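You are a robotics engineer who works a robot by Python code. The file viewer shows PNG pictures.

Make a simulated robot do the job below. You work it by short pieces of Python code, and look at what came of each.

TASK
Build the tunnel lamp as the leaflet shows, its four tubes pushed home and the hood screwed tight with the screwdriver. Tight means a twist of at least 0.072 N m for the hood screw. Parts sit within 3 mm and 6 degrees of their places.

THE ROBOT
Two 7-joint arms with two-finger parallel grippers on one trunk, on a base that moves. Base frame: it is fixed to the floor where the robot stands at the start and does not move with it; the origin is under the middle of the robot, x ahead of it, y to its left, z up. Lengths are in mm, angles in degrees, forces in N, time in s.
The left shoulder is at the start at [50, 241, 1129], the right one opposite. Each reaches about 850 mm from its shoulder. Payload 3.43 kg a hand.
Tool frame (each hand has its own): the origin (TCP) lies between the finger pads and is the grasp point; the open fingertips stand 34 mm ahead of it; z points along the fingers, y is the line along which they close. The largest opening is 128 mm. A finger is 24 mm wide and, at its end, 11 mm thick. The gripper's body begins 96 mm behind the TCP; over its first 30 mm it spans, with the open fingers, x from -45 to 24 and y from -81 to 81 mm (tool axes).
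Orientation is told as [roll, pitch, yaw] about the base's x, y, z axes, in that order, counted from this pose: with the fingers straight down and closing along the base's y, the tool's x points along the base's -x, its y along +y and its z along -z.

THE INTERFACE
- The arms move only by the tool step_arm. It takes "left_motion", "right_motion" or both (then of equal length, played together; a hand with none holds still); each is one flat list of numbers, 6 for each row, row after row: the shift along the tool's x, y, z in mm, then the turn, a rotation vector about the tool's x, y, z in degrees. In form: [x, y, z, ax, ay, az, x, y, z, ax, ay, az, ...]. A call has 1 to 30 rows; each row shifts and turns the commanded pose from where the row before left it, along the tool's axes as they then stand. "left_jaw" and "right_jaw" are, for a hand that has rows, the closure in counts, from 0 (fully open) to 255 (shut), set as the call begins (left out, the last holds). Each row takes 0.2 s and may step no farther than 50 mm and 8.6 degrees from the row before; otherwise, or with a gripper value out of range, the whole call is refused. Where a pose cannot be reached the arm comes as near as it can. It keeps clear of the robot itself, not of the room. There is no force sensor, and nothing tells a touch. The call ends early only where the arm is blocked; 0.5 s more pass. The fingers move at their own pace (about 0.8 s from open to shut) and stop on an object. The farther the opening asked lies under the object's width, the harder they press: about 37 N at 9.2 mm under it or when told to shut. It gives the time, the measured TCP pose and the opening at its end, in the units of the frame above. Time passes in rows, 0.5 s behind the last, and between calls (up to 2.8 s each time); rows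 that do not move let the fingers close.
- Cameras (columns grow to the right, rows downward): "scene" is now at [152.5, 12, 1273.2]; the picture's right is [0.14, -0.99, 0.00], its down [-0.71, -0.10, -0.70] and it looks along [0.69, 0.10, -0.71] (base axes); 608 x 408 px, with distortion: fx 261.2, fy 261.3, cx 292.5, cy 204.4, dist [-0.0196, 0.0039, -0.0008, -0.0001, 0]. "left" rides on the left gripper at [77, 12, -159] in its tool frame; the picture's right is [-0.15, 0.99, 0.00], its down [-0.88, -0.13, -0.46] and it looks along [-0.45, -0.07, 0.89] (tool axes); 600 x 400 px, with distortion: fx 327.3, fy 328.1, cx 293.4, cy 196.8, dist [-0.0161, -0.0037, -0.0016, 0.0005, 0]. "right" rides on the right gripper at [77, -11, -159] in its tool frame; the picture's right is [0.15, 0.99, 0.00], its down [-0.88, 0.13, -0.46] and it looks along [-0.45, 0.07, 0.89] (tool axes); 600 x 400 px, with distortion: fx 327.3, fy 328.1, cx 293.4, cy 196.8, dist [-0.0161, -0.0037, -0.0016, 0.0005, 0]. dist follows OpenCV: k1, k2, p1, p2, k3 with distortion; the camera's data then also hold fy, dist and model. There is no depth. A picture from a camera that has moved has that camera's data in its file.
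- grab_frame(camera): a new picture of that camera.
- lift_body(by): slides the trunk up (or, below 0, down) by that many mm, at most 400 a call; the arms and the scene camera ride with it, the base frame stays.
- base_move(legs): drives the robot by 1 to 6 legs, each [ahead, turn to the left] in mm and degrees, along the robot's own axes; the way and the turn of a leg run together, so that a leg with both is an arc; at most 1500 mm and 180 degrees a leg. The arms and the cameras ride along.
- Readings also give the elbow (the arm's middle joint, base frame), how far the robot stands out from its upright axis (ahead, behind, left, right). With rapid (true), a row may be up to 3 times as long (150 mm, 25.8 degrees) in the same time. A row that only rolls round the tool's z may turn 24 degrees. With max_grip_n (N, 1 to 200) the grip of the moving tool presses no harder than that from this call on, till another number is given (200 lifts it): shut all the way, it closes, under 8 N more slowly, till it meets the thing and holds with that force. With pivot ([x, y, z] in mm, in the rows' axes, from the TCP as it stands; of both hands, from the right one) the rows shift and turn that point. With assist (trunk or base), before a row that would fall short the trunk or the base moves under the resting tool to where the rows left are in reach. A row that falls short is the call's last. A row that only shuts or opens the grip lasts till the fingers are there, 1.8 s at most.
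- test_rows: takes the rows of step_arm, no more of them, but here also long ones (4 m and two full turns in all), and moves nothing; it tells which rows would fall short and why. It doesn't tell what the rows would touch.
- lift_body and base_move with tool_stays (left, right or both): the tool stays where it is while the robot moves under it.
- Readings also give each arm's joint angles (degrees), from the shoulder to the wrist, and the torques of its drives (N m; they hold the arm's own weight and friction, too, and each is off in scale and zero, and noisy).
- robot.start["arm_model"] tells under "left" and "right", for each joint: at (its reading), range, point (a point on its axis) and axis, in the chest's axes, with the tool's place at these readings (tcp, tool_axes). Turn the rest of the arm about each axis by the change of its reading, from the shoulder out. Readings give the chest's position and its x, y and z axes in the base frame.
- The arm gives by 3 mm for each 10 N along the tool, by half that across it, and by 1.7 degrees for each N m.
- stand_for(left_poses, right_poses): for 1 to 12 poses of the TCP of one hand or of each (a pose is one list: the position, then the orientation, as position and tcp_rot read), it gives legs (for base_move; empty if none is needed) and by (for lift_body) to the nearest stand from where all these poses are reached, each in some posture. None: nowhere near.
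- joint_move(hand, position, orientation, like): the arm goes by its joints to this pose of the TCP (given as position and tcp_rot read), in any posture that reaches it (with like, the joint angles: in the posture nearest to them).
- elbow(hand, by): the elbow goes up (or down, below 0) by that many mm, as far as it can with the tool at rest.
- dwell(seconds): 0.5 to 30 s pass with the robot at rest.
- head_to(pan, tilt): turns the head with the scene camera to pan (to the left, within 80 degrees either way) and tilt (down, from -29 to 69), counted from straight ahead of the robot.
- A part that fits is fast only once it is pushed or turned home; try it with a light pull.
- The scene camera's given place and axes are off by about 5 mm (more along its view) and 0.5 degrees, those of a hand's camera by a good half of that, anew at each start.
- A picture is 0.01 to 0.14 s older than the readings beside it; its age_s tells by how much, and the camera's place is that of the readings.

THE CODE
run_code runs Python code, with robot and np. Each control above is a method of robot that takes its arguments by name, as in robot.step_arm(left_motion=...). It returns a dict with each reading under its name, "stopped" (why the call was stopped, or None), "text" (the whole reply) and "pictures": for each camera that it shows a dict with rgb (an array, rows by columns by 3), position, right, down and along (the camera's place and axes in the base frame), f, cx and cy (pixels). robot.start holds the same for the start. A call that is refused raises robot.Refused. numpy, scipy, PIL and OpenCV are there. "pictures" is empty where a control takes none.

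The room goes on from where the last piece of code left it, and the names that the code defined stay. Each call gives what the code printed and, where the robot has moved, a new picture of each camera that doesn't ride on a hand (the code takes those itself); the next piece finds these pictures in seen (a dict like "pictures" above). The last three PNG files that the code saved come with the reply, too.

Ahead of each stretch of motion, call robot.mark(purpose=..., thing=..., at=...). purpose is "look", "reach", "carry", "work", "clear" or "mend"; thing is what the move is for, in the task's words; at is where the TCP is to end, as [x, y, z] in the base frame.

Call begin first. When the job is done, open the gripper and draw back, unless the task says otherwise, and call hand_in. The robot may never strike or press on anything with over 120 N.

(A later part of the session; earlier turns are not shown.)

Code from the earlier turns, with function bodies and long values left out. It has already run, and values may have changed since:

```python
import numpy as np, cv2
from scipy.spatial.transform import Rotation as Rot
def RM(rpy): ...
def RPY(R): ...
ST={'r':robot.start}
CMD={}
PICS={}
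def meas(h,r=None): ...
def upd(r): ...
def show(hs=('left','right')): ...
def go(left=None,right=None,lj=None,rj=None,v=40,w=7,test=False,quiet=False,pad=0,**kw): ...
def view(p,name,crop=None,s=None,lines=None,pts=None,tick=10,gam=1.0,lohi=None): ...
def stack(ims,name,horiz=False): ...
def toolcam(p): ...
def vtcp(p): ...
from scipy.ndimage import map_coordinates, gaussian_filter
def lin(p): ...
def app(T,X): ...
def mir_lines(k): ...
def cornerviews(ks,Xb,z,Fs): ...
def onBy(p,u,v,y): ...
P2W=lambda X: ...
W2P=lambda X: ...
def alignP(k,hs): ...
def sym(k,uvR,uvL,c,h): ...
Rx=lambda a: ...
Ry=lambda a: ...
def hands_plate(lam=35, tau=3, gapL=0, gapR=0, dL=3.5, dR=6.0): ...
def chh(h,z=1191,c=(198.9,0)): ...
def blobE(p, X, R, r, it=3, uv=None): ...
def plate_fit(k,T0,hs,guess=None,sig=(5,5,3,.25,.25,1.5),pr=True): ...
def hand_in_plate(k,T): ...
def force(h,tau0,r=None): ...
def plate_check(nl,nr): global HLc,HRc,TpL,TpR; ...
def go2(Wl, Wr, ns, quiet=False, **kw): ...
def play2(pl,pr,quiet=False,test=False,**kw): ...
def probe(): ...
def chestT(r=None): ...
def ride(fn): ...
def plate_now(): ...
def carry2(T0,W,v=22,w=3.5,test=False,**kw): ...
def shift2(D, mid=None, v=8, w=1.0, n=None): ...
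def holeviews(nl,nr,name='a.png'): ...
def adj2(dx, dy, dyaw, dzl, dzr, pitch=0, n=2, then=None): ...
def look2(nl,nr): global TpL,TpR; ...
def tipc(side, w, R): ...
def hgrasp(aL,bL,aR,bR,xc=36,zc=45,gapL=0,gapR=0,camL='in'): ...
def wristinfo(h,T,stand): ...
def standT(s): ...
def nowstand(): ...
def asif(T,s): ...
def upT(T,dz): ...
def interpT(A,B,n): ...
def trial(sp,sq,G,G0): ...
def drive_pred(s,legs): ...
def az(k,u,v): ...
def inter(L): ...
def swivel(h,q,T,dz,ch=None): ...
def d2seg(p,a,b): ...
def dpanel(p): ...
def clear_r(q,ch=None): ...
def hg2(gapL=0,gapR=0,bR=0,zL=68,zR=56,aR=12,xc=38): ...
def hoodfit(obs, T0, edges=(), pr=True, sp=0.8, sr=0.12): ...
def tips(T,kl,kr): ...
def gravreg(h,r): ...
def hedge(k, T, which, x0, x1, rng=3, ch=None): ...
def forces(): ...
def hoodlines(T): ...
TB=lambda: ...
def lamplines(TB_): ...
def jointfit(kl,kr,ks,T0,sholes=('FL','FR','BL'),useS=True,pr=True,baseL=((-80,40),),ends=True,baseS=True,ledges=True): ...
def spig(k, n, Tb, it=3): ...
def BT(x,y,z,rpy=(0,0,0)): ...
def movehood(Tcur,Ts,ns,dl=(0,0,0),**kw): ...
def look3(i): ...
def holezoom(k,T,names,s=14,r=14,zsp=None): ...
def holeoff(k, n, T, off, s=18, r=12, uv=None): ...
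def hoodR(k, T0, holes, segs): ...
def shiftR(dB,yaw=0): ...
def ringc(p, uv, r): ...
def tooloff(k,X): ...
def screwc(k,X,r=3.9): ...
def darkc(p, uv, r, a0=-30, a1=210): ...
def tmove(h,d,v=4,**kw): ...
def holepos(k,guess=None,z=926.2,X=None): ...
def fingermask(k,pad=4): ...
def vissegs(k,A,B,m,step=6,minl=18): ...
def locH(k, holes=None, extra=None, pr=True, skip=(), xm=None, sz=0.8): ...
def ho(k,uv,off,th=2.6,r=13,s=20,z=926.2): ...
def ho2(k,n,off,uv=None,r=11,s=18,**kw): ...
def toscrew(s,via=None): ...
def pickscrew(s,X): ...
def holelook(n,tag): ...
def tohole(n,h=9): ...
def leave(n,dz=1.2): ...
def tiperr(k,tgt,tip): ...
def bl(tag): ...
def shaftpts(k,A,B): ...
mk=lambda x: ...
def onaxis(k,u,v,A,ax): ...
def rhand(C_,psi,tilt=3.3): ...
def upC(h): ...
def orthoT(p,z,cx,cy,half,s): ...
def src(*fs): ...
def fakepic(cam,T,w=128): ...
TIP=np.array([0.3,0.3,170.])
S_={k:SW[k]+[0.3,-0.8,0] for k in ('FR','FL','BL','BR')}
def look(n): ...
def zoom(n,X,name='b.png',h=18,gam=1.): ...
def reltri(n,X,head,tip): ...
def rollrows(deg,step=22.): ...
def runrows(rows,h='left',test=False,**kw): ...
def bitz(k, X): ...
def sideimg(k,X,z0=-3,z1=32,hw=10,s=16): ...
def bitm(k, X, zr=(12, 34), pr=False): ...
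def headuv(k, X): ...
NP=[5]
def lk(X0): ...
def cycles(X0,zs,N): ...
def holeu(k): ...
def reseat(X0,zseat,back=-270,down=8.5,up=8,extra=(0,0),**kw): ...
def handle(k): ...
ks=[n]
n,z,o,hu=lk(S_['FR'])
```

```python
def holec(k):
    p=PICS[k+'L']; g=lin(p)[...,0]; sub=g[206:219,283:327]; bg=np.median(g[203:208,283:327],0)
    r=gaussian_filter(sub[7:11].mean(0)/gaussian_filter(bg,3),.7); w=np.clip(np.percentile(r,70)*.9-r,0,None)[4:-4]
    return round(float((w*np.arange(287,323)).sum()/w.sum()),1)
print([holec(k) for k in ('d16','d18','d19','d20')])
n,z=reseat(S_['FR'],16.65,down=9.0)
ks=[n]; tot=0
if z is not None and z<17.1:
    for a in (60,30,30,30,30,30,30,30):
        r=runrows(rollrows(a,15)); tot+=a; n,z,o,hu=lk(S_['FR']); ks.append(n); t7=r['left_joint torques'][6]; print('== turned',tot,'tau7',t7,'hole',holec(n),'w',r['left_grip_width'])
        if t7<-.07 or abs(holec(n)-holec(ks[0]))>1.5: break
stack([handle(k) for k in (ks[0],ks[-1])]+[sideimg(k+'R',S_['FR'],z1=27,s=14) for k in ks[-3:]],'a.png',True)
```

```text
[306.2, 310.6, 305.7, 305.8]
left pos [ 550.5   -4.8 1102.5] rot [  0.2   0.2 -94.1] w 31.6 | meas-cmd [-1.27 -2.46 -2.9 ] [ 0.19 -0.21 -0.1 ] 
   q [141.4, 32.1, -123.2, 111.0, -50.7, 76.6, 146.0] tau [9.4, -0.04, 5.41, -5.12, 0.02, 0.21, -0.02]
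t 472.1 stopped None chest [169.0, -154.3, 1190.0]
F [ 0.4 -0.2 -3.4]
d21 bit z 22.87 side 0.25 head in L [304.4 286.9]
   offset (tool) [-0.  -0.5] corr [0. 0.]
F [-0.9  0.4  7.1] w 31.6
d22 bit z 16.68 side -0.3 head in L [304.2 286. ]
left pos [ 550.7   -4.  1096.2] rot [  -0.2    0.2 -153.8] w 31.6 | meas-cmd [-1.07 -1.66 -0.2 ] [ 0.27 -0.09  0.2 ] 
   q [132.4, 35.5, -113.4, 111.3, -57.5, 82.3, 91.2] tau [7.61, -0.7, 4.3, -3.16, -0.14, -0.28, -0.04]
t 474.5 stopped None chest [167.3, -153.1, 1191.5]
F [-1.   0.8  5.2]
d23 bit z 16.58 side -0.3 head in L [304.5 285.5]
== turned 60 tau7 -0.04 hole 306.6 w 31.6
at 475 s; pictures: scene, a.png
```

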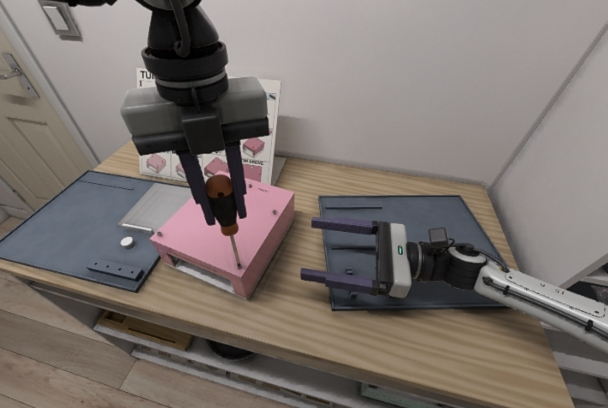

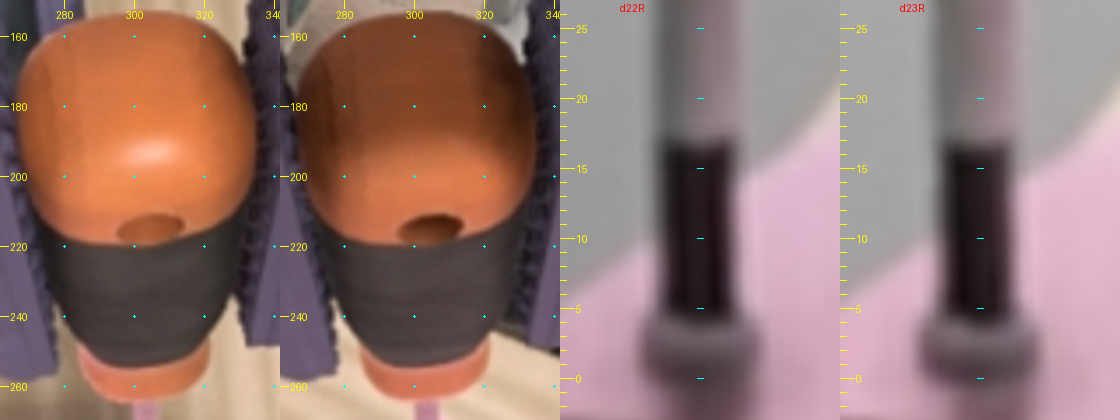

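```python
def holec(k):
    p=PICS[k+'L']; g=np.log(lin(p)[...,0]+1e-3); t=np.linspace(0,2*np.pi,40,endpoint=False); best=None
    for u in np.arange(285,326,.25):
        for v in np.arange(211,219,.5):
            th=np.radians(-5-(u-304.7)*1.3); c,s=np.cos(th),np.sin(th); val=[]
            for a,b in ((10.6,5.0),(8.2,3.0)):
                x,y=a*np.cos(t),b*np.sin(t); m=(y<0)|(abs(x)>.8*a)
                val.append(map_coordinates(g,[v+s*x[m]+c*y[m],u+c*x[m]-s*y[m]],order=1).mean())
            sc=val[0]-val[1]
            if best is None or sc>best[0]: best=(sc,u,v)
    return best[1]
print([holec(k) for k in ('d4','d16','d18','d19','d20','d22','d23')])
h0=holec('d23')
for a in (30,30,30,30,30,30,30):
    r=runrows(rollrows(a,15)); tot+=a; n,z,o,hu=lk(S_['FR']); ks.append(n); t7=r['left_joint torques'][6]; hc=holec(n); print('== turned',tot,'tau7',t7,'hole',hc,'w',r['left_grip_width'])
    if t7<-.08 or abs(hc-h0)>1.5: break
stack([handle(k) for k in (ks[0],ks[-1])]+[sideimg(k+'R',S_['FR'],z1=27,s=14) for k in ks[-3:]],'a.png',True)
```

```text
[np.float64(304.75), np.float64(304.75), np.float64(323.25), np.float64(304.75), np.float64(304.75), np.float64(323.5), np.float64(304.5)]
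left pos [ 551.    -4.2 1096.1] rot [ -0.2   0.1 176.1] w 31.6 | meas-cmd [-0.77 -1.86 -0.3 ] [ 0.19 -0.11  0.1 ] 
   q [128.0, 36.9, -108.1, 111.3, -60.3, 85.5, 63.1] tau [7.37, -0.52, 4.39, -2.18, -0.12, -0.2, 0.0]
t 475.4 stopped None chest [167.1, -153.4, 1191.4]
F [-0.7  0.6  6.3]
d24 bit z 16.59 side -0.2 head in L [304.6 284.7]
== turned 90 tau7 0.0 hole 304.5 w 31.6
left pos [ 550.4   -3.8 1096. ] rot [ -0.2   0.3 146.1] w 31.6 | meas-cmd [-1.37 -1.46 -0.4 ] [-0.   -0.36  0.1 ] 
   q [125.2, 37.9, -104.7, 111.6, -62.0, 87.5, 34.4] tau [8.17, -1.07, 4.83, -3.17, -0.07, 0.0, -0.02]
t 476.3 stopped None chest [167.2, -153.1, 1191.5]
F [-0.3  0.   3.5]
d25 bit z 16.56 side -0.3 head in L [304.3 284.7]
== turned 120 tau7 -0.02 hole 304.5 w 31.6
left pos [ 549.6   -4.6 1096.4] rot [  0.    0.5 116.1] w 31.6 | meas-cmd [-2.17 -2.26  0.  ] [-0.45 -0.22  0.1 ] 
   q [121.0, 38.9, -99.8, 111.6, -64.2, 90.4, 5.7] tau [8.76, -0.73, 4.5, -2.04, -0.14, 0.1, 0.12]
t 477.2 stopped None chest [167.1, -153.0, 1191.5]
F [-0.4 -0.4  4.6]
d26 bit z 16.55 side -0.15 head in L [304.1 285.4]
== turned 150 tau7 0.12 hole 304.5 w 31.6
left pos [ 549.6   -4.3 1096.8] rot [-0.3  0.1 86.2] w 31.6 | meas-cmd [-2.17 -1.96  0.4 ] [-0.12 -0.29  0.2 ] 
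   q [118.9, 39.0, -97.2, 111.7, -65.3, 92.1, -23.3] tau [8.25, -0.4, 4.94, -2.14, -0.13, -0.03, -0.05]
t 478.3 stopped None chest [167.2, -153.2, 1191.6]
F [-0.4  0.1  4.4]
d27 bit z 16.43 side -0.2 head in L [304.  285.6]
== turned 180 tau7 -0.05 hole 304.75 w 31.6
left pos [ 550.1   -3.3 1096.7] rot [-0.1  0.2 56.6] w 31.6 | meas-cmd [-1.67 -0.96  0.3 ] [-0.22  0.03  0.6 ] 
   q [115.0, 39.2, -92.8, 111.3, -67.1, 94.9, -51.9] tau [8.29, -0.44, 4.95, -2.21, -0.17, 0.17, -0.21]
t 479.2 stopped None chest [167.1, -153.3, 1191.6]
F [-0.2 -0.8  4.1]
d28 bit z 16.38 side 0.1 head in L [303.5 285.8]
== turned 210 tau7 -0.21 hole 305.0 w 31.6
at 479 s; pictures: scene, a.png
```

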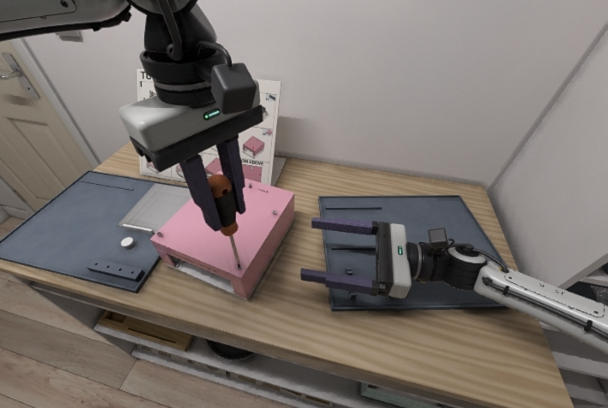

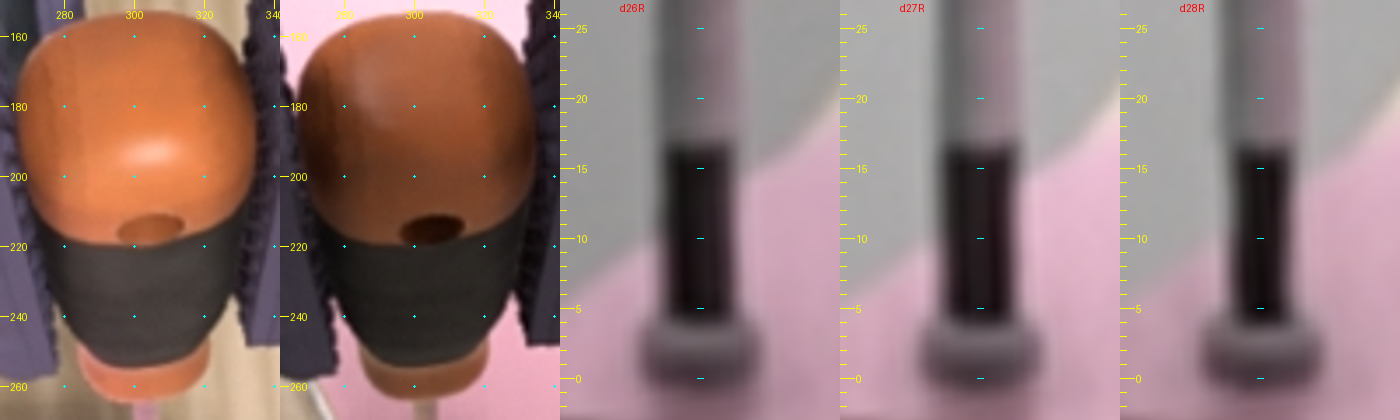

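```python
def t7avg(n=2):
    v=[ST['r']['left_joint torques'][6]]
    for i in range(n): v.append(upd(robot.dwell(seconds=0.5))['left_joint torques'][6])
    print('tau7',v,'mean',round(np.mean(v),3)); return np.mean(v)
t7avg(2); show(('left',))
```

```text
tau7 [-0.21, -0.18, -0.18] mean -0.19
left pos [ 549.9   -3.6 1096.7] rot [-0.1  0.1 56.7] w 31.6 | meas-cmd [-1.87 -1.26  0.3 ] [-0.14 -0.03  0.7 ] 
   q [115.1, 39.1, -92.8, 111.4, -67.1, 94.9, -51.7] tau [8.59, -0.81, 5.01, -1.99, -0.09, -0.04, -0.18]
t 480.2 stopped None chest [167.2, -153.2, 1191.6]
at 480 s; pictures: scene
```

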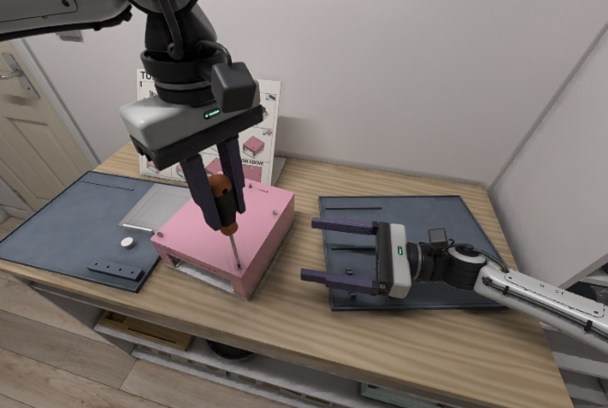

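```python
def toscrew(k,y0,y1=266.,off=(1.0,2.2),test_only=False):
    p,Q=CMD['left']; hov=np.r_[S_[k][:2]+off,1113.]
    a=p+[0,0,9]; b=p+[0,0,22]; b[:2]+=(hov-p)[:2]*.12; c=hov+[0,0,9]; c[:2]-=(hov-p)[:2]*.06; m=(b+c)/2+[0,0,3]
    f=lambda t: [0,0,y0+3+(y1-y0-3)*t]
    W=[(p+[0,0,1.],f(0),1.),(a,f(0),6),(b,f(.15)),(m,f(.5)),(c,f(.88)),(hov,f(1),6)]
    r=go(left=W,v=25,w=8,test=True)
    if test_only or 'every row' not in r['text']: return
    robot.mark(purpose='carry',thing='screwdriver to the next hood screw',at=[float(x) for x in hov])
    go(left=W,v=25,w=8,max_grip_n=25); print('F',forces()[0].round(1))
def aim(k):
    NP[0]+=1; n='d%d'%NP[0]; look(n); locH(n+'R',pr=False); locH(n+'L')
    z,o=bitm(n+'R',S_[k],zr=(12,40)); hu=headuv(n+'L',S_[k]+[0,0,8.6]); print(n,'bit z',z,'side',o,'head in L',hu,'tip-screw by hood fit',(app(vtcp(n+'L'),TIP)-S_[k]).round(1))
    zoom(n,S_[k]+[0,0,10],h=14); stack([sideimg(n+'R',S_[k],z1=36,s=14)],'a.png'); return n
print(RPY(CMD['left'][1]))
toscrew('FL',56.)
n=aim('FL')
```

```text
[ 0.  0. 56.]
30 every row is in reach
left pos [ 593.4  175.2 1112.1] rot [  0.1   0.  -94. ] w 31.5 | meas-cmd [-2.32 -0.56 -0.9 ] [-0.01 -0.1   0.  ] 
   q [135.1, 56.7, -120.3, 100.7, -65.7, 94.5, 123.4] tau [8.73, -4.8, 6.24, -3.2, -0.07, 0.02, 0.02]
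t 486.4 stopped None chest [167.6, -153.0, 1191.3]
F [-0.1 -0.  -0.3]
locH [-2.67, -1.43, 0.38, -0.06, -0.0, 0.0] holes [] [('L', 74, 0.01, 0.12), ('F', 13, 0.03, 0.47), ('B', 46, 0.01, 0.34)]
d29 bit z 31.82 side -1.55 head in L [303.3 288.8] tip-screw by hood fit [-2.4  0.2 15.7]
at 486 s; pictures: scene, b.png, a.png
```

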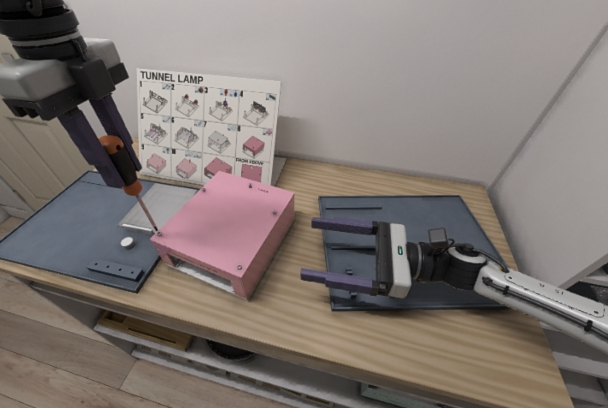

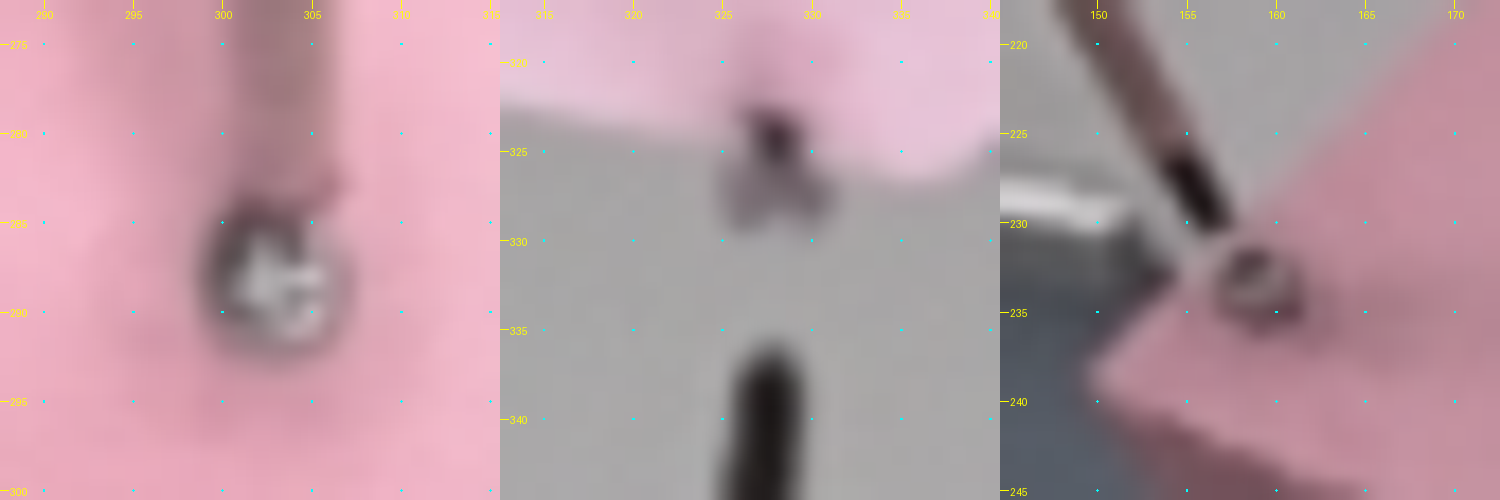

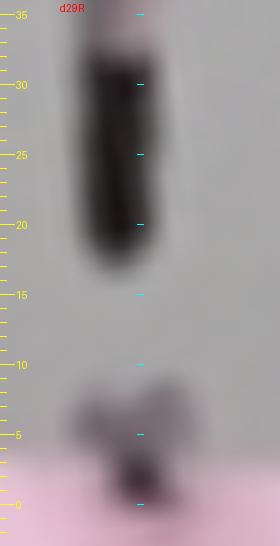

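```python
def seat(k,dxy,dz):
    p,Q=CMD['left']
    robot.mark(purpose='work',thing='hood screw',at=[float(x) for x in p+[dxy[0],dxy[1],-dz]])
    go(left=[(p+[dxy[0],dxy[1],-5],Q,5),(p+[dxy[0],dxy[1],-dz],Q,4)]); print('F',forces()[0].round(1))
    return lk(S_[k])
n,z,o,hu=seat('FL',(1.0,0.3),14.2)
ks=[n]
if z<21.2:
    runrows(rollrows(270),test=True)
    runrows(rollrows(270)); n,z2,o,hu=lk(S_['FL']); ks.append(n); print('sank',z-z2)
stack([sideimg(k+'R',S_['FL'],z1=27,s=14) for k in ks],'a.png',True); zoom(n,S_['FL']+[0,0,9],h=14)
```

```text
left pos [ 594.5  171.8 1099.6] rot [  0.1   0.4 -94. ] w 31.5 | meas-cmd [-2.22 -4.26  0.8 ] [ 0.39 -0.13 -0.  ] 
   q [135.4, 56.5, -122.5, 101.7, -66.1, 92.4, 123.4] tau [7.01, -4.26, 4.58, -2.09, 0.16, -0.24, 0.11]
t 487.7 stopped None chest [166.9, -153.4, 1191.1]
F [-0.3  1.   5.6]
d30 bit z 20.22 side -0.25 head in L [303.7 285.4]
every row is in reach
left pos [ 592.8  174.6 1099.5] rot [-0.3 -0.5 -3.9] w 31.5 | meas-cmd [-3.92 -1.46  0.7 ] [-0.33 -0.48  0.1 ] 
   q [119.4, 60.4, -101.0, 101.8, -72.9, 101.0, -143.4] tau [7.51, -2.35, 4.74, -1.2, -0.17, -0.07, 0.03]
t 490.8 stopped None chest [168.5, -153.9, 1190.1]
F [-0.5 -0.2  5.7]
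d31 bit z 19.65 side 0.1 head in L [303.7 285.7]
sank 0.5700000000000003
at 491 s; pictures: scene, a.png, b.png
```

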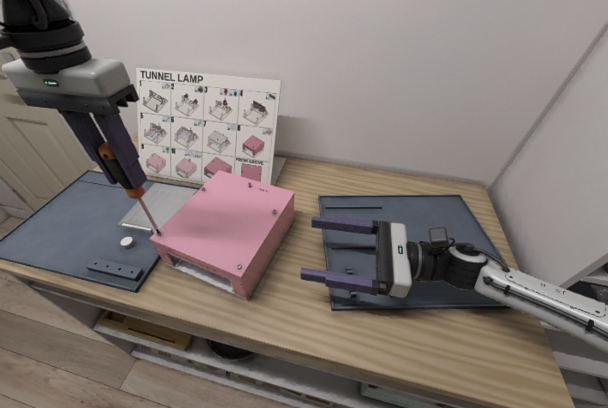

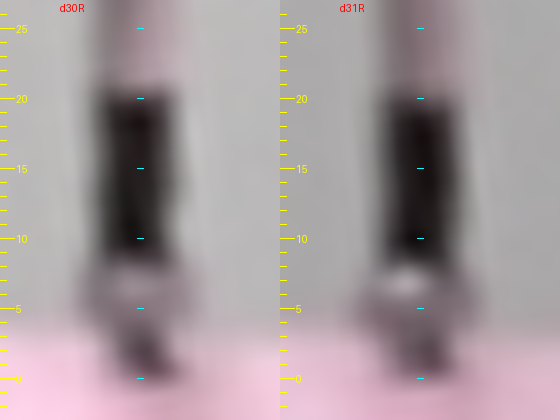

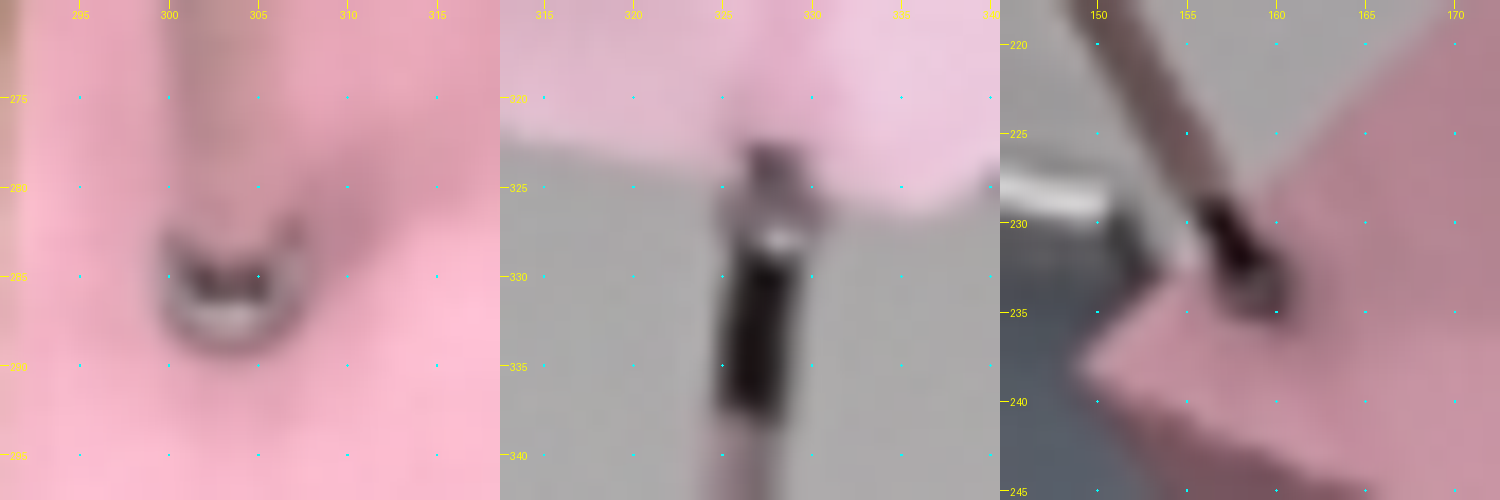

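```python
REF=[303.8,285.6]
def reseat(X0,zseat,back=-270,down=8.6,up=8,extra=(0,0),**kw):
    runrows([[0,0,-up/2,0,0,0],[0,0,-up/2,0,0,0]]+rollrows(back))
    n,z,o,hu=lk(X0); e=np.array([hu[1]-(REF[1]+.16*(z-zseat)),-(hu[0]-REF[0])])*1.03
    c=np.where(abs(e)>.7,e*.6,0)+extra; print('   offset (tool)',e.round(1),'corr',c.round(1))
    if np.abs(e).max()>3 or not 3.3<z-zseat<8: print('CHECK'); return n,None
    p,Q=CMD['left']; W=[(p+Q@[c[0],c[1],1.5],Q),(p+Q@[c[0],c[1],down],Q)]
    go(left=W,v=4.5,quiet=True,**kw); print('F',forces()[0].round(1),'w',ST['r']['left_grip_width'])
    n,z,o,hu=lk(X0); return n,z
def cycles(X0,zs,N,**kw):
    ks=[]
    for i in range(N):
        n,z=reseat(X0,zs,**kw); ks.append(n)
        if z is None or z>zs+.55: print('not seated'); break
        r=runrows(rollrows(270)); n,z2,o,hu=lk(X0); ks.append(n); print('>>> sank',round(z-z2,2),'now',z2,'tau7',r['left_joint torques'][6])
        if z-z2<.3 or r['stopped'] or r['left_joint torques'][6]<-.13: print('did not sink as expected'); zs=z2; break
        zs=z2
    stack([sideimg(k+'R',X0,z1=27,s=14) for k in ks[-6:]],'a.png',True)
    return zs
ZS=cycles(S_['FL'],19.65,4)
```

```text
left pos [ 594.5  174.4 1105.7] rot [  0.1   0.1 -94.2] w 31.5 | meas-cmd [-2.22 -1.66 -1.1 ] [ 0.09 -0.11 -0.2 ] 
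   q [136.1, 56.2, -122.7, 101.0, -65.4, 92.9, 123.0] tau [8.78, -4.19, 6.47, -3.06, -0.05, -0.02, 0.11]
t 494.6 stopped None chest [167.7, -153.9, 1190.4]
F [-0.1  0.2 -0.5]
d32 bit z 25.27 side -0.05 head in L [304.3 284.5]
   offset (tool) [-2.1 -0.5] corr [-1.2  0. ]
F [-1.3  1.5  5.3] w 31.5
d33 bit z 19.66 side 0.1 head in L [303.9 285.6]
left pos [ 595.3  172.7 1098.9] rot [ 0.2 -0.2 -3.7] w 31.5 | meas-cmd [-1.33 -2.13  0.7 ] [ 0.19 -0.21  0.3 ] 
   q [118.6, 60.1, -100.5, 102.0, -73.5, 101.1, -142.8] tau [6.84, -2.38, 4.92, -0.89, 0.06, -0.52, 0.0]
t 498.8 stopped None chest [166.6, -155.0, 1193.4]
F [-1.1  1.5  7. ]
d34 bit z 19.21 side 0.15 head in L [303.9 285.7]
>>> sank 0.45 now 19.21 tau7 0.0
left pos [ 596.6  174.2 1104.3] rot [  0.1   0.  -93.9] w 31.5 | meas-cmd [-0.03 -0.63 -1.9 ] [-0.01 -0.1   0.1 ] 
   q [135.9, 56.2, -122.6, 101.0, -65.5, 92.7, 123.1] tau [9.13, -4.52, 6.21, -2.55, -0.09, -0.01, -0.02]
t 502.4 stopped None chest [168.3, -153.9, 1190.5]
F [-0.2  0.  -0.1]
d35 bit z 24.53 side 1.35 head in L [305.5 287.2]
   offset (tool) [ 0.8 -1.8] corr [ 0.5 -1.1]
F [-0.9  1.1  5.8] w 31.5
d36 bit z 19.13 side -0.4 head in L [302.9 282.8]
left pos [ 593.2  173.2 1097.9] rot [ 0.1 -0.6 -3.8] w 31.5 | meas-cmd [-2.42 -2.16  0.3 ] [ 0.06 -0.61  0.2 ] 
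   q [120.4, 60.2, -102.4, 102.2, -72.8, 100.4, -143.2] tau [7.25, -3.46, 5.43, -1.36, -0.07, -0.07, 0.01]
t 506.8 stopped None chest [167.6, -154.7, 1189.5]
F [-0.3  0.1  4.4]
d37 bit z 18.48 side -0.1 head in L [303.7 285.7]
>>> sank 0.65 now 18.48 tau7 0.01
left pos [ 593.2  171.9 1102.1] rot [  0.4   0.  -93.7] w 31.5 | meas-cmd [-2.42 -3.46 -3.5 ] [-0.03 -0.4   0.3 ] 
   q [137.2, 56.1, -124.4, 101.6, -65.0, 91.7, 123.1] tau [8.74, -4.45, 6.25, -3.15, -0.04, -0.03, 0.1]
t 510.6 stopped None chest [169.0, -154.2, 1192.6]
F [-0.1  0.2 -0.3]
d38 bit z 23.5 side 0.15 head in L [304.5 287.7]
   offset (tool) [ 1.3 -0.7] corr [ 0.8 -0.4]
F [-0.6  0.1  6.8] w 31.5
d39 bit z 18.52 side -0.3 head in L [304.1 285.4]
left pos [ 593.7  173.5 1098.5] rot [ 0.1 -0.4 -3.7] w 31.5 | meas-cmd [-1.54 -2.69  1.5 ] [ 0.07 -0.41  0.3 ] 
   q [120.0, 60.2, -102.2, 102.1, -73.0, 100.4, -143.1] tau [7.32, -2.68, 5.23, -1.01, -0.05, -0.02, -0.02]
t 514.7 stopped None chest [168.7, -154.4, 1192.5]
F [-0.1  0.   4.9]
d40 bit z 18.1 side 0.15 head in L [303.8 285.6]
>>> sank 0.42 now 18.1 tau7 -0.02
left pos [ 594.   174.2 1101.2] rot [  0.3   0.1 -94. ] w 31.5 | meas-cmd [-1.24 -1.99 -3.8 ] [ 0.08 -0.31 -0.  ] 
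   q [138.0, 56.0, -125.6, 101.9, -64.8, 91.1, 122.7] tau [8.82, -4.94, 6.18, -3.51, -0.05, 0.05, -0.01]
t 518.4 stopped None chest [169.1, -154.1, 1192.9]
F [-0.  -0.  -0.8]
d41 bit z 22.52 side -1.25 head in L [303.4 287.6]
   offset (tool) [1.3 0.4] corr [0.8 0. ]
F [-1.   0.8  8.3] w 31.5
d42 bit z 18.05 side -0.2 head in L [304.3 285.4]
left pos [ 593.6  174.4 1097.5] rot [-0.1 -0.6 -3.9] w 31.5 | meas-cmd [-1.7  -2.59  1.1 ] [-0.14 -0.59  0.1 ] 
   q [120.8, 60.5, -103.2, 102.4, -72.7, 99.8, -143.5] tau [7.61, -3.15, 5.43, -1.15, -0.15, 0.14, 0.0]
t 522.7 stopped None chest [168.7, -154.2, 1192.1]
F [ 0.1 -0.6  3.8]
d43 bit z 17.59 side -0.2 head in L [303.9 285.6]
>>> sank 0.46 now 17.59 tau7 0.0
at 523 s; pictures: scene, a.png
```

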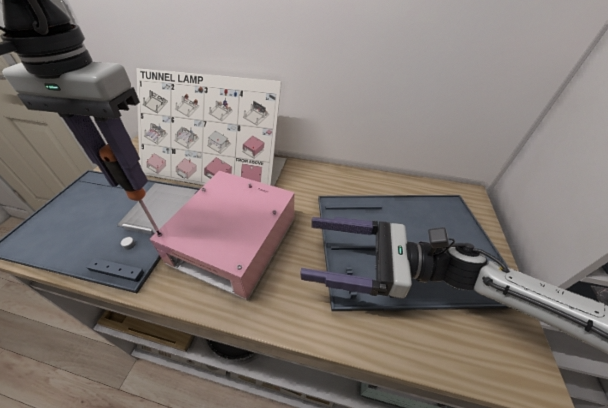

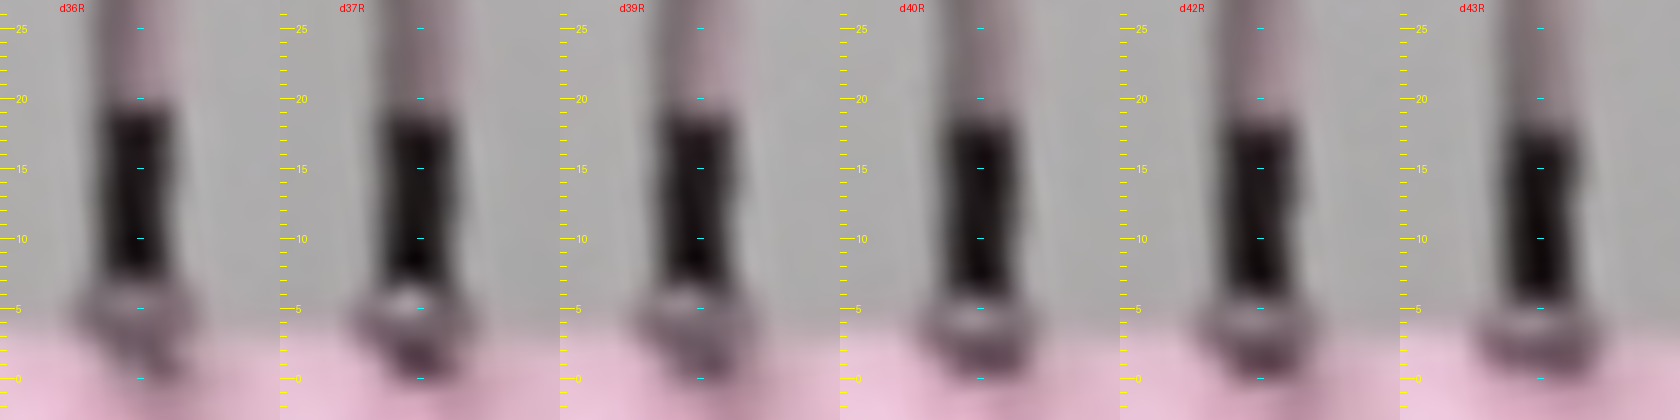

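```python
ZS=cycles(S_['FL'],17.59,1,max_grip_n=8)
def finish(X0,zs,steps,down=9.0):
    n,z=reseat(X0,zs,down=down); ks=[n]; tot=0; ok=False
    if z is not None and z<zs+.55:
        for a in steps:
            r=runrows(rollrows(a,15)); tot+=a; n,z,o,hu=lk(X0); ks.append(n); t7=r['left_joint torques'][6]; hc=holec(n); ye=RPY(CMD['left'][1].T@meas('left')[1]) if False else Rot.from_matrix(CMD['left'][1].T@RM(r['left_tcp_rot'])).as_rotvec(degrees=True)[2]
            print('== turned',tot,'tau7',t7,'lag',round(ye,2),'hole',hc,'w',r['left_grip_width'])
            if t7<-.09 or 1.5<abs(hc-304.7)<14 or r['stopped']: ok=True; break
    stack([handle(k) for k in (ks[0],ks[-1])]+[sideimg(k+'R',X0,z1=27,s=14) for k in ks[-3:]],'b.png',True)
    return ok,z,tot
print([k for k in ST['r'] if 'left' in k])
```

```text
left pos [ 594.9  175.2 1102.4] rot [  0.2   0.2 -93.8] w 31.5 | meas-cmd [-0.4  -1.79 -2.  ] [ 0.19 -0.21  0.2 ] 
   q [138.2, 55.6, -126.0, 101.5, -64.6, 91.1, 122.8] tau [8.75, -4.05, 6.17, -2.79, -0.08, -0.02, 0.09]
t 526.4 stopped None chest [169.0, -154.1, 1192.5]
F [-0.2  0.1  0.1]
d44 bit z 23.12 side -0.15 head in L [303.8 286.5]
   offset (tool) [ 0. -0.] corr [0. 0.]
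F [ 0.  -0.6  5.2] w 31.8
d45 bit z 17.43 side -0.15 head in L [304.2 285.4]
left pos [ 593.   174.  1098.6] rot [ 0.  -0.5 -3.8] w 31.8 | meas-cmd [-2.3  -2.99  2.8 ] [-0.03 -0.5   0.2 ] 
   q [118.9, 60.6, -101.0, 102.3, -73.5, 100.6, -143.3] tau [7.47, -2.2, 5.26, -1.62, 0.12, 0.42, 0.0]
t 530.8 stopped None chest [168.8, -154.3, 1192.6]
F [ 1.5 -0.6  3.5]
d46 bit z 16.96 side -0.1 head in L [304.3 286. ]
>>> sank 0.47 now 16.96 tau7 0.0
['left_position', 'left_tcp_rot', 'left_grip_width', 'left_joint angles', 'left_joint torques', 'left_elbow', "left joints allow a turn about the tool's z of", 'trunk travel left (down, up)']
at 531 s; pictures: scene, a.png
```

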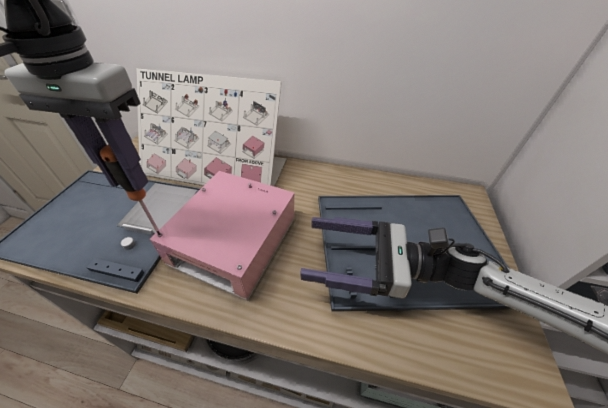

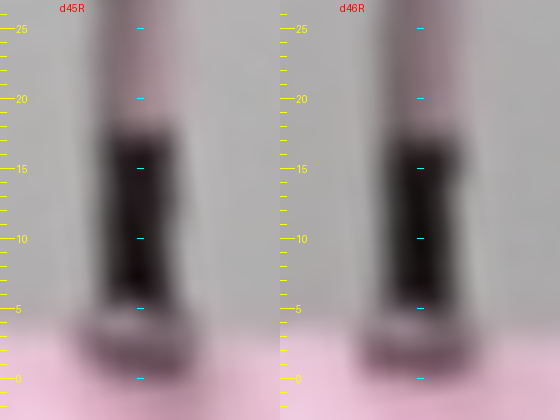

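```python
res=finish(S_['FL'],16.96,(90,30,30,30,30,30,30),down=8.6); print(res)
if res[0]: t7avg(1)
```

```text
left pos [ 593.5  175.2 1101.8] rot [  0.2   0.3 -94. ] w 31.8 | meas-cmd [-1.8  -1.79 -2.  ] [ 0.29 -0.22 -0.  ] 
   q [135.7, 56.8, -122.6, 101.8, -66.1, 92.5, 123.3] tau [9.33, -4.11, 6.27, -2.83, 0.02, 0.02, 0.07]
t 534.3 stopped None chest [169.0, -154.2, 1193.1]
F [ 0.1  0.3 -0.7]
d47 bit z 22.32 side -1.0 head in L [303.6 285.6]
   offset (tool) [-0.9  0.2] corr [-0.5  0. ]
F [0.2 0.9 4.3] w 31.8
d48 bit z 16.88 side -0.35 head in L [304.5 285. ]
left pos [ 594.5  173.5 1097.4] rot [ -0.4   0.5 176.1] w 31.8 | meas-cmd [-0.76 -2.96  2.2 ] [ 0.36 -0.53  0.1 ] 
   q [129.4, 58.4, -114.7, 102.2, -69.3, 95.3, 35.2] tau [6.58, -3.96, 4.75, -1.98, 0.08, -0.16, 0.0]
t 537.1 stopped None chest [167.7, -154.3, 1191.2]
F [-0.4  0.7  5.9]
d49 bit z 16.81 side -0.4 head in L [304.8 282.2]
== turned 90 tau7 0.0 lag -0.1 hole 304.75 w 31.8
left pos [ 593.5  174.9 1096.1] rot [ -0.2   0.4 146.2] w 31.8 | meas-cmd [-1.76 -1.56  0.9 ] [-0.06 -0.44  0.2 ] 
   q [127.6, 59.4, -112.5, 102.4, -70.0, 95.9, 5.3] tau [6.94, -3.11, 4.25, -1.88, -0.1, 0.07, 0.02]
t 537.9 stopped None chest [167.3, -154.0, 1191.9]
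F [-0.2 -0.3  6.2]
d50 bit z 16.89 side -0.15 head in L [304.4 285.8]
== turned 120 tau7 0.02 lag -0.2 hole 304.75 w 31.8
left pos [ 593.6  174.6 1096. ] rot [ -0.4   0.2 116.3] w 31.8 | meas-cmd [-1.66 -1.86  0.8 ] [-0.   -0.45  0.3 ] 
   q [124.8, 59.8, -108.7, 102.4, -71.2, 97.5, -23.9] tau [7.3, -2.71, 5.53, -1.04, 0.13, 0.0, 0.03]
t 538.7 stopped None chest [167.7, -153.8, 1191.9]
F [0.3 0.5 4.1]
d51 bit z 16.88 side -0.5 head in L [304.2 285.8]
== turned 150 tau7 0.03 lag -0.3 hole 304.75 w 31.8
left pos [ 593.2  174.4 1096. ] rot [-0.7 -0.1 86.5] w 31.8 | meas-cmd [-2.06 -2.06  0.8 ] [ 0.05 -0.71  0.5 ] 
   q [123.5, 60.1, -107.0, 102.5, -71.8, 98.2, -53.5] tau [7.26, -2.85, 5.39, -1.65, -0.02, -0.14, 0.02]
t 539.4 stopped None chest [168.8, -154.2, 1192.3]
F [-0.4  0.4  4.4]
d52 bit z 16.61 side -0.4 head in L [304.4 286. ]
== turned 180 tau7 0.02 lag -0.5 hole 304.75 w 31.8
left pos [ 593.3  174.7 1095.9] rot [-0.5 -0.2 56.7] w 31.8 | meas-cmd [-1.96 -1.76  0.7 ] [-0.11 -0.53  0.7 ] 
   q [122.4, 60.3, -105.6, 102.4, -72.1, 98.7, -83.2] tau [6.69, -3.42, 4.62, -0.51, 0.11, 0.0, -0.25]
t 540.1 stopped None chest [168.9, -154.3, 1192.5]
F [0.5 0.5 6.6]
d53 bit z 16.71 side -0.0 head in L [304.1 285.7]
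== turned 210 tau7 -0.25 lag -0.7 hole 304.75 w 31.8
(True, 16.71, 210)
tau7 [-0.25, -0.17] mean -0.21
at 541 s; pictures: scene, b.png
```

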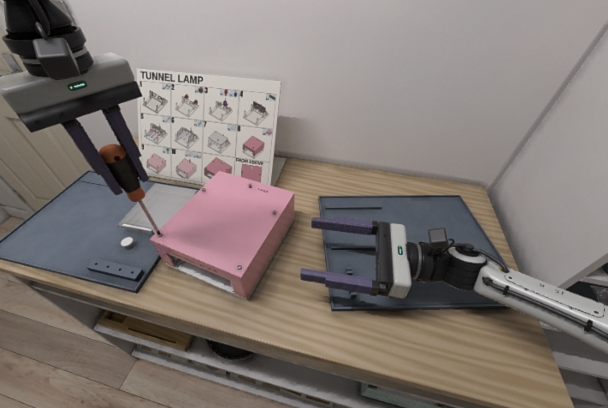

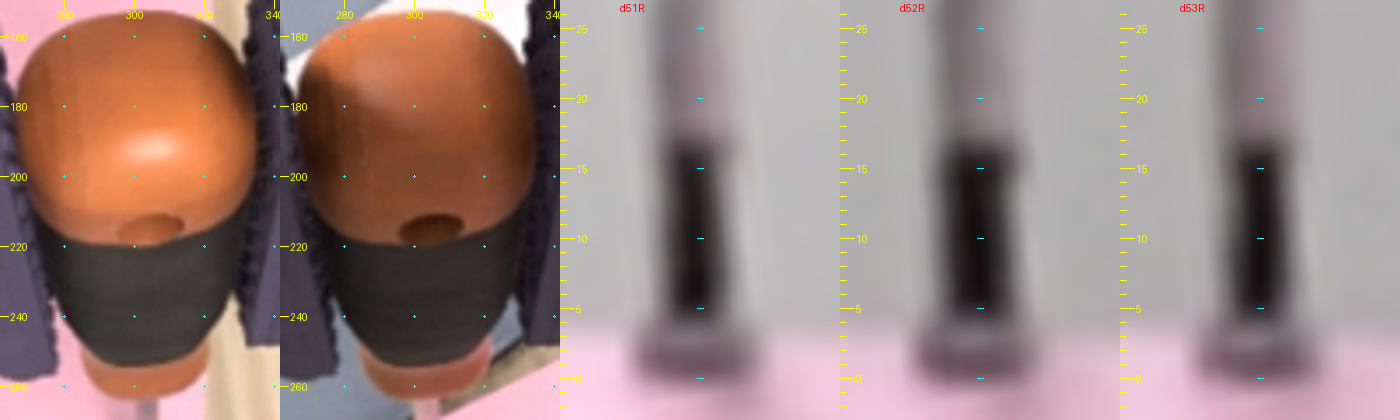

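```python
toscrew('BL',56.,off=(1.2,2.4))
n=aim('BL'); print(ST['r']["left joints allow a turn about the tool's z of"])
```

```text
30 every row is in reach
left pos [ 734.4  141.4 1111.7] rot [  0.3  -0.1 -93.9] w 31.6 | meas-cmd [-1.15 -0.18 -1.3 ] [-0.12 -0.29  0.1 ] 
   q [123.4, 30.0, -124.7, 61.3, -57.6, 90.3, 107.4] tau [13.01, -2.03, 4.93, -3.99, -0.08, -0.02, 0.04]
t 547.0 stopped None chest [169.3, -153.9, 1192.3]
F [-0.2  0.1 -0.9]
locH [-1.78, 1.0, -0.14, 0.02, 0.02, 0.25] holes [] [('L', 75, -0.01, 0.15), ('F', 53, -0.0, 0.12), ('B', 16, 0.0, 0.08)]
d54 bit z 32.62 side -1.05 head in L [303.5 287.1] tip-screw by hood fit [-0.6  2.4 15.6]
[280.0, -70.0]
at 547 s; pictures: scene, b.png, a.png
```

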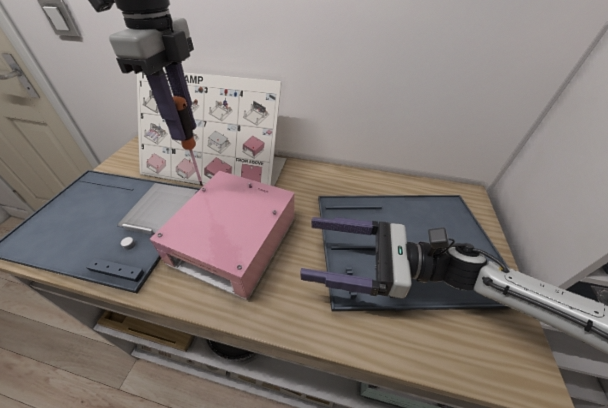

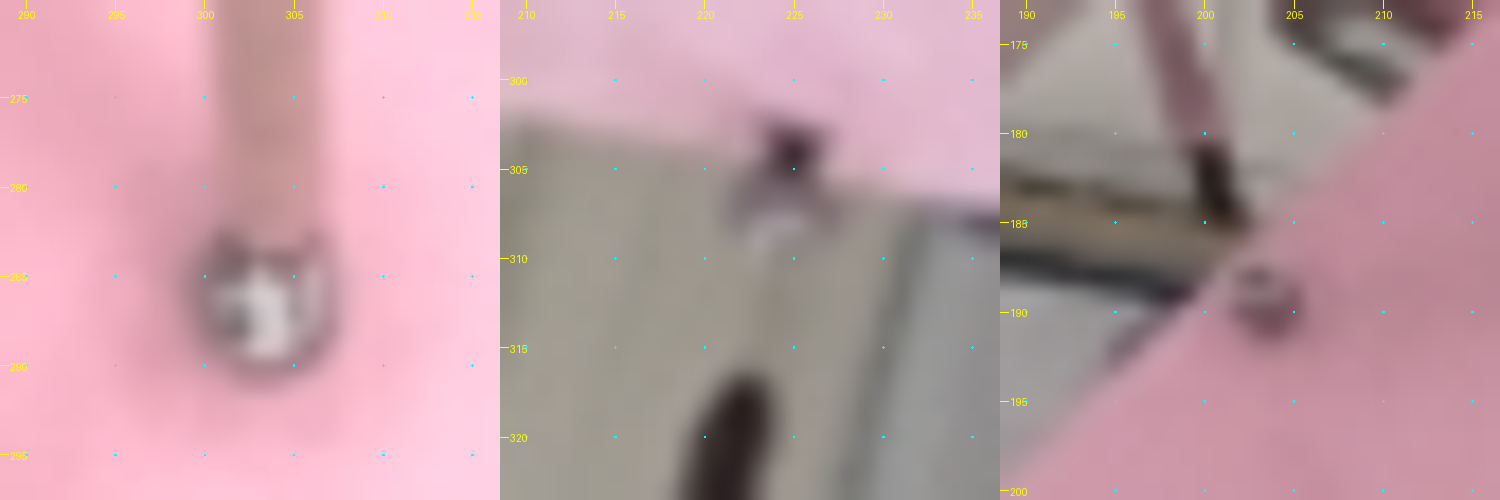

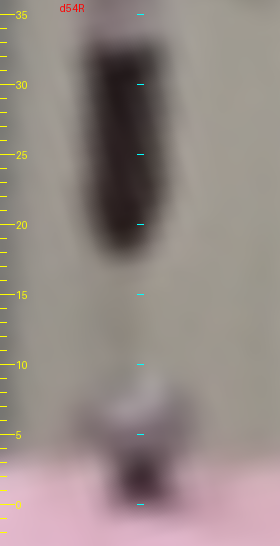

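```python
n,z,o,hu=seat('BL',(0.4,-1.2),14.4)
ks=[n]
if z<21.3:
    runrows(rollrows(270),test=True)
    runrows(rollrows(270)); n,z2,o,hu=lk(S_['BL']); ks.append(n); print('sank',z-z2)
stack([sideimg(k+'R',S_['BL'],z1=27,s=14) for k in ks],'a.png',True); zoom(n,S_['BL']+[0,0,9],h=14)
```

```text
left pos [ 733.8  138.8 1099.7] rot [  0.4   0.4 -93.9] w 31.6 | meas-cmd [-2.15 -1.58  1.1 ] [ 0.37 -0.43  0.1 ] 
   q [122.7, 30.4, -124.9, 62.9, -58.3, 88.8, 108.4] tau [10.75, -2.26, 4.47, -2.58, 0.19, -0.18, 0.12]
t 548.2 stopped None chest [168.9, -154.1, 1192.4]
F [-0.3  1.1  3.8]
d55 bit z 20.27 side -0.25 head in L [304.2 285.2]
every row is in reach
left pos [ 733.8  138.1 1099.1] rot [ 0.3 -0.1 -3.8] w 31.6 | meas-cmd [-2.15 -2.28  0.5 ] [ 0.29 -0.12  0.2 ] 
   q [111.3, 34.1, -101.4, 62.2, -75.1, 98.8, -157.6] tau [10.35, -1.54, 4.33, -1.57, -0.1, -0.24, 0.0]
t 551.4 stopped None chest [168.5, -154.2, 1191.8]
F [-0.9  0.2  5.6]
d56 bit z 19.66 side -0.0 head in L [303.9 285.5]
sank 0.6099999999999994
at 551 s; pictures: scene, a.png, b.png
```

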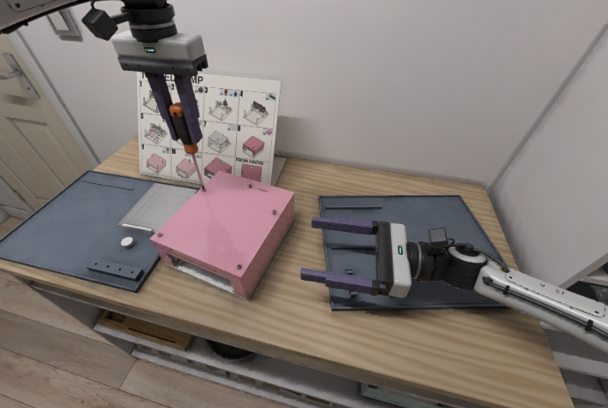

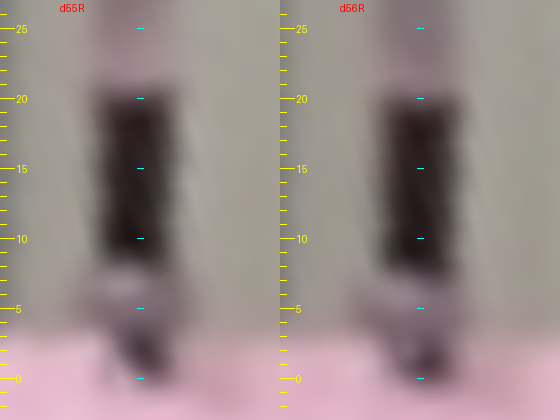

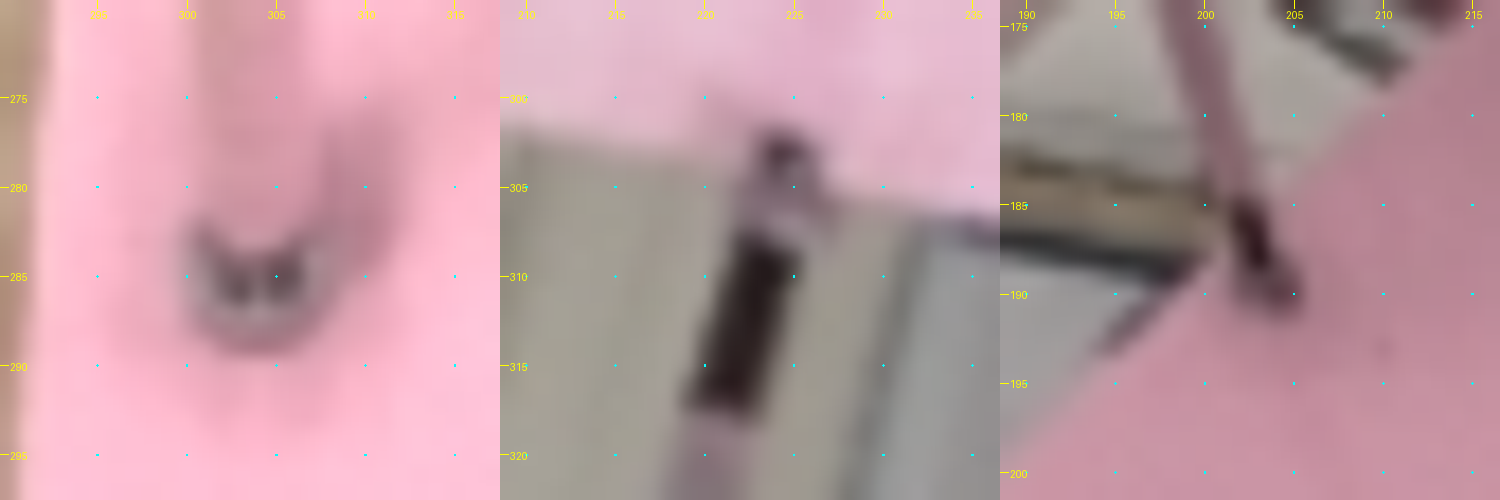

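```python
REF=[303.9,285.3]
import io,contextlib
def quietly(f,*a,**k):
    b=io.StringIO()
    try:
        with contextlib.redirect_stdout(b): r=f(*a,**k)
    finally:
        print('\n'.join(l for l in b.getvalue().splitlines() if not l.startswith(('left pos','   q ','t '))))
    return r
ZS=quietly(cycles,S_['BL'],19.66,4)
if ZS<17.9: ZS=quietly(cycles,S_['BL'],ZS,1,max_grip_n=8)
show(('left',))
```

```text
F [-0.1  0.2 -1.2]
d57 bit z 25.43 side 0.45 head in L [304.7 287.6]
   offset (tool) [ 1.4 -0.8] corr [ 0.9 -0.5]
F [-0.1 -0.2  4.6] w 31.6
d58 bit z 19.82 side -0.2 head in L [304.3 284.8]
F [-0.3 -0.8  3.6]
d59 bit z 19.18 side -0.25 head in L [304.3 285.4]
>>> sank 0.64 now 19.18 tau7 0.1
F [ 0.3  0.  -1.8]
d60 bit z 25.1 side 0.4 head in L [304.7 286.6]
   offset (tool) [ 0.4 -0.8] corr [ 0.  -0.5]
F [0.7 0.6 3.2] w 31.6
d61 bit z 19.21 side -0.05 head in L [304.5 285.1]
F [-0.5  0.5  3. ]
d62 bit z 18.74 side -0.15 head in L [304.1 285.5]
>>> sank 0.47 now 18.74 tau7 0.06
F [-0.3  0.  -1. ]
d63 bit z 25.13 side -0.65 head in L [303.6 286.5]
   offset (tool) [0.2 0.3] corr [0. 0.]
F [-0.4  0.3  4.5] w 31.6
d64 bit z 18.6 side -0.1 head in L [304.6 285.2]
F [ 0.8 -0.6  3.5]
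d65 bit z 17.83 side -0.4 head in L [304.3 285.4]
>>> sank 0.77 now 17.83 tau7 -0.02
F [ 0.3 -0.  -1.5]
d66 bit z 23.07 side -2.2 head in L [302.4 286.2]
   offset (tool) [0.1 1.5] corr [0.  0.9]
F [ 0.4 -0.   4.5] w 31.6
d67 bit z 17.95 side -0.1 head in L [304.5 285.2]
F [0.3 0.  2. ]
d68 bit z 17.43 side -0.35 head in L [304.3 285.4]
>>> sank 0.52 now 17.43 tau7 0.02
F [ 0.5  0.3 -1. ]
d69 bit z 21.92 side -0.4 head in L [304.  286.7]
   offset (tool) [ 0.7 -0.1] corr [0.4 0. ]
F [-0.9 -0.5  4.1] w 31.7
d70 bit z 17.25 side -0.0 head in L [304.5 285.2]
F [-0.6 -0.1  5. ]
d71 bit z 16.65 side -0.4 head in L [304.3 286.1]
>>> sank 0.6 now 16.65 tau7 0.0
left pos [ 735.3  141.5 1095.7] rot [-0.4 -0.1 -4. ] w 31.7 | meas-cmd [-0.68 -0.16  0.1 ] [-0.41 -0.07 -0.  ] 
   q [109.9, 34.8, -99.6, 62.4, -76.2, 98.9, -158.0] tau [10.82, -0.92, 4.36, -1.28, -0.14, -0.13, 0.0]
t 590.9 stopped None chest [167.0, -154.1, 1192.6]
at 591 s; pictures: scene, a.png
```

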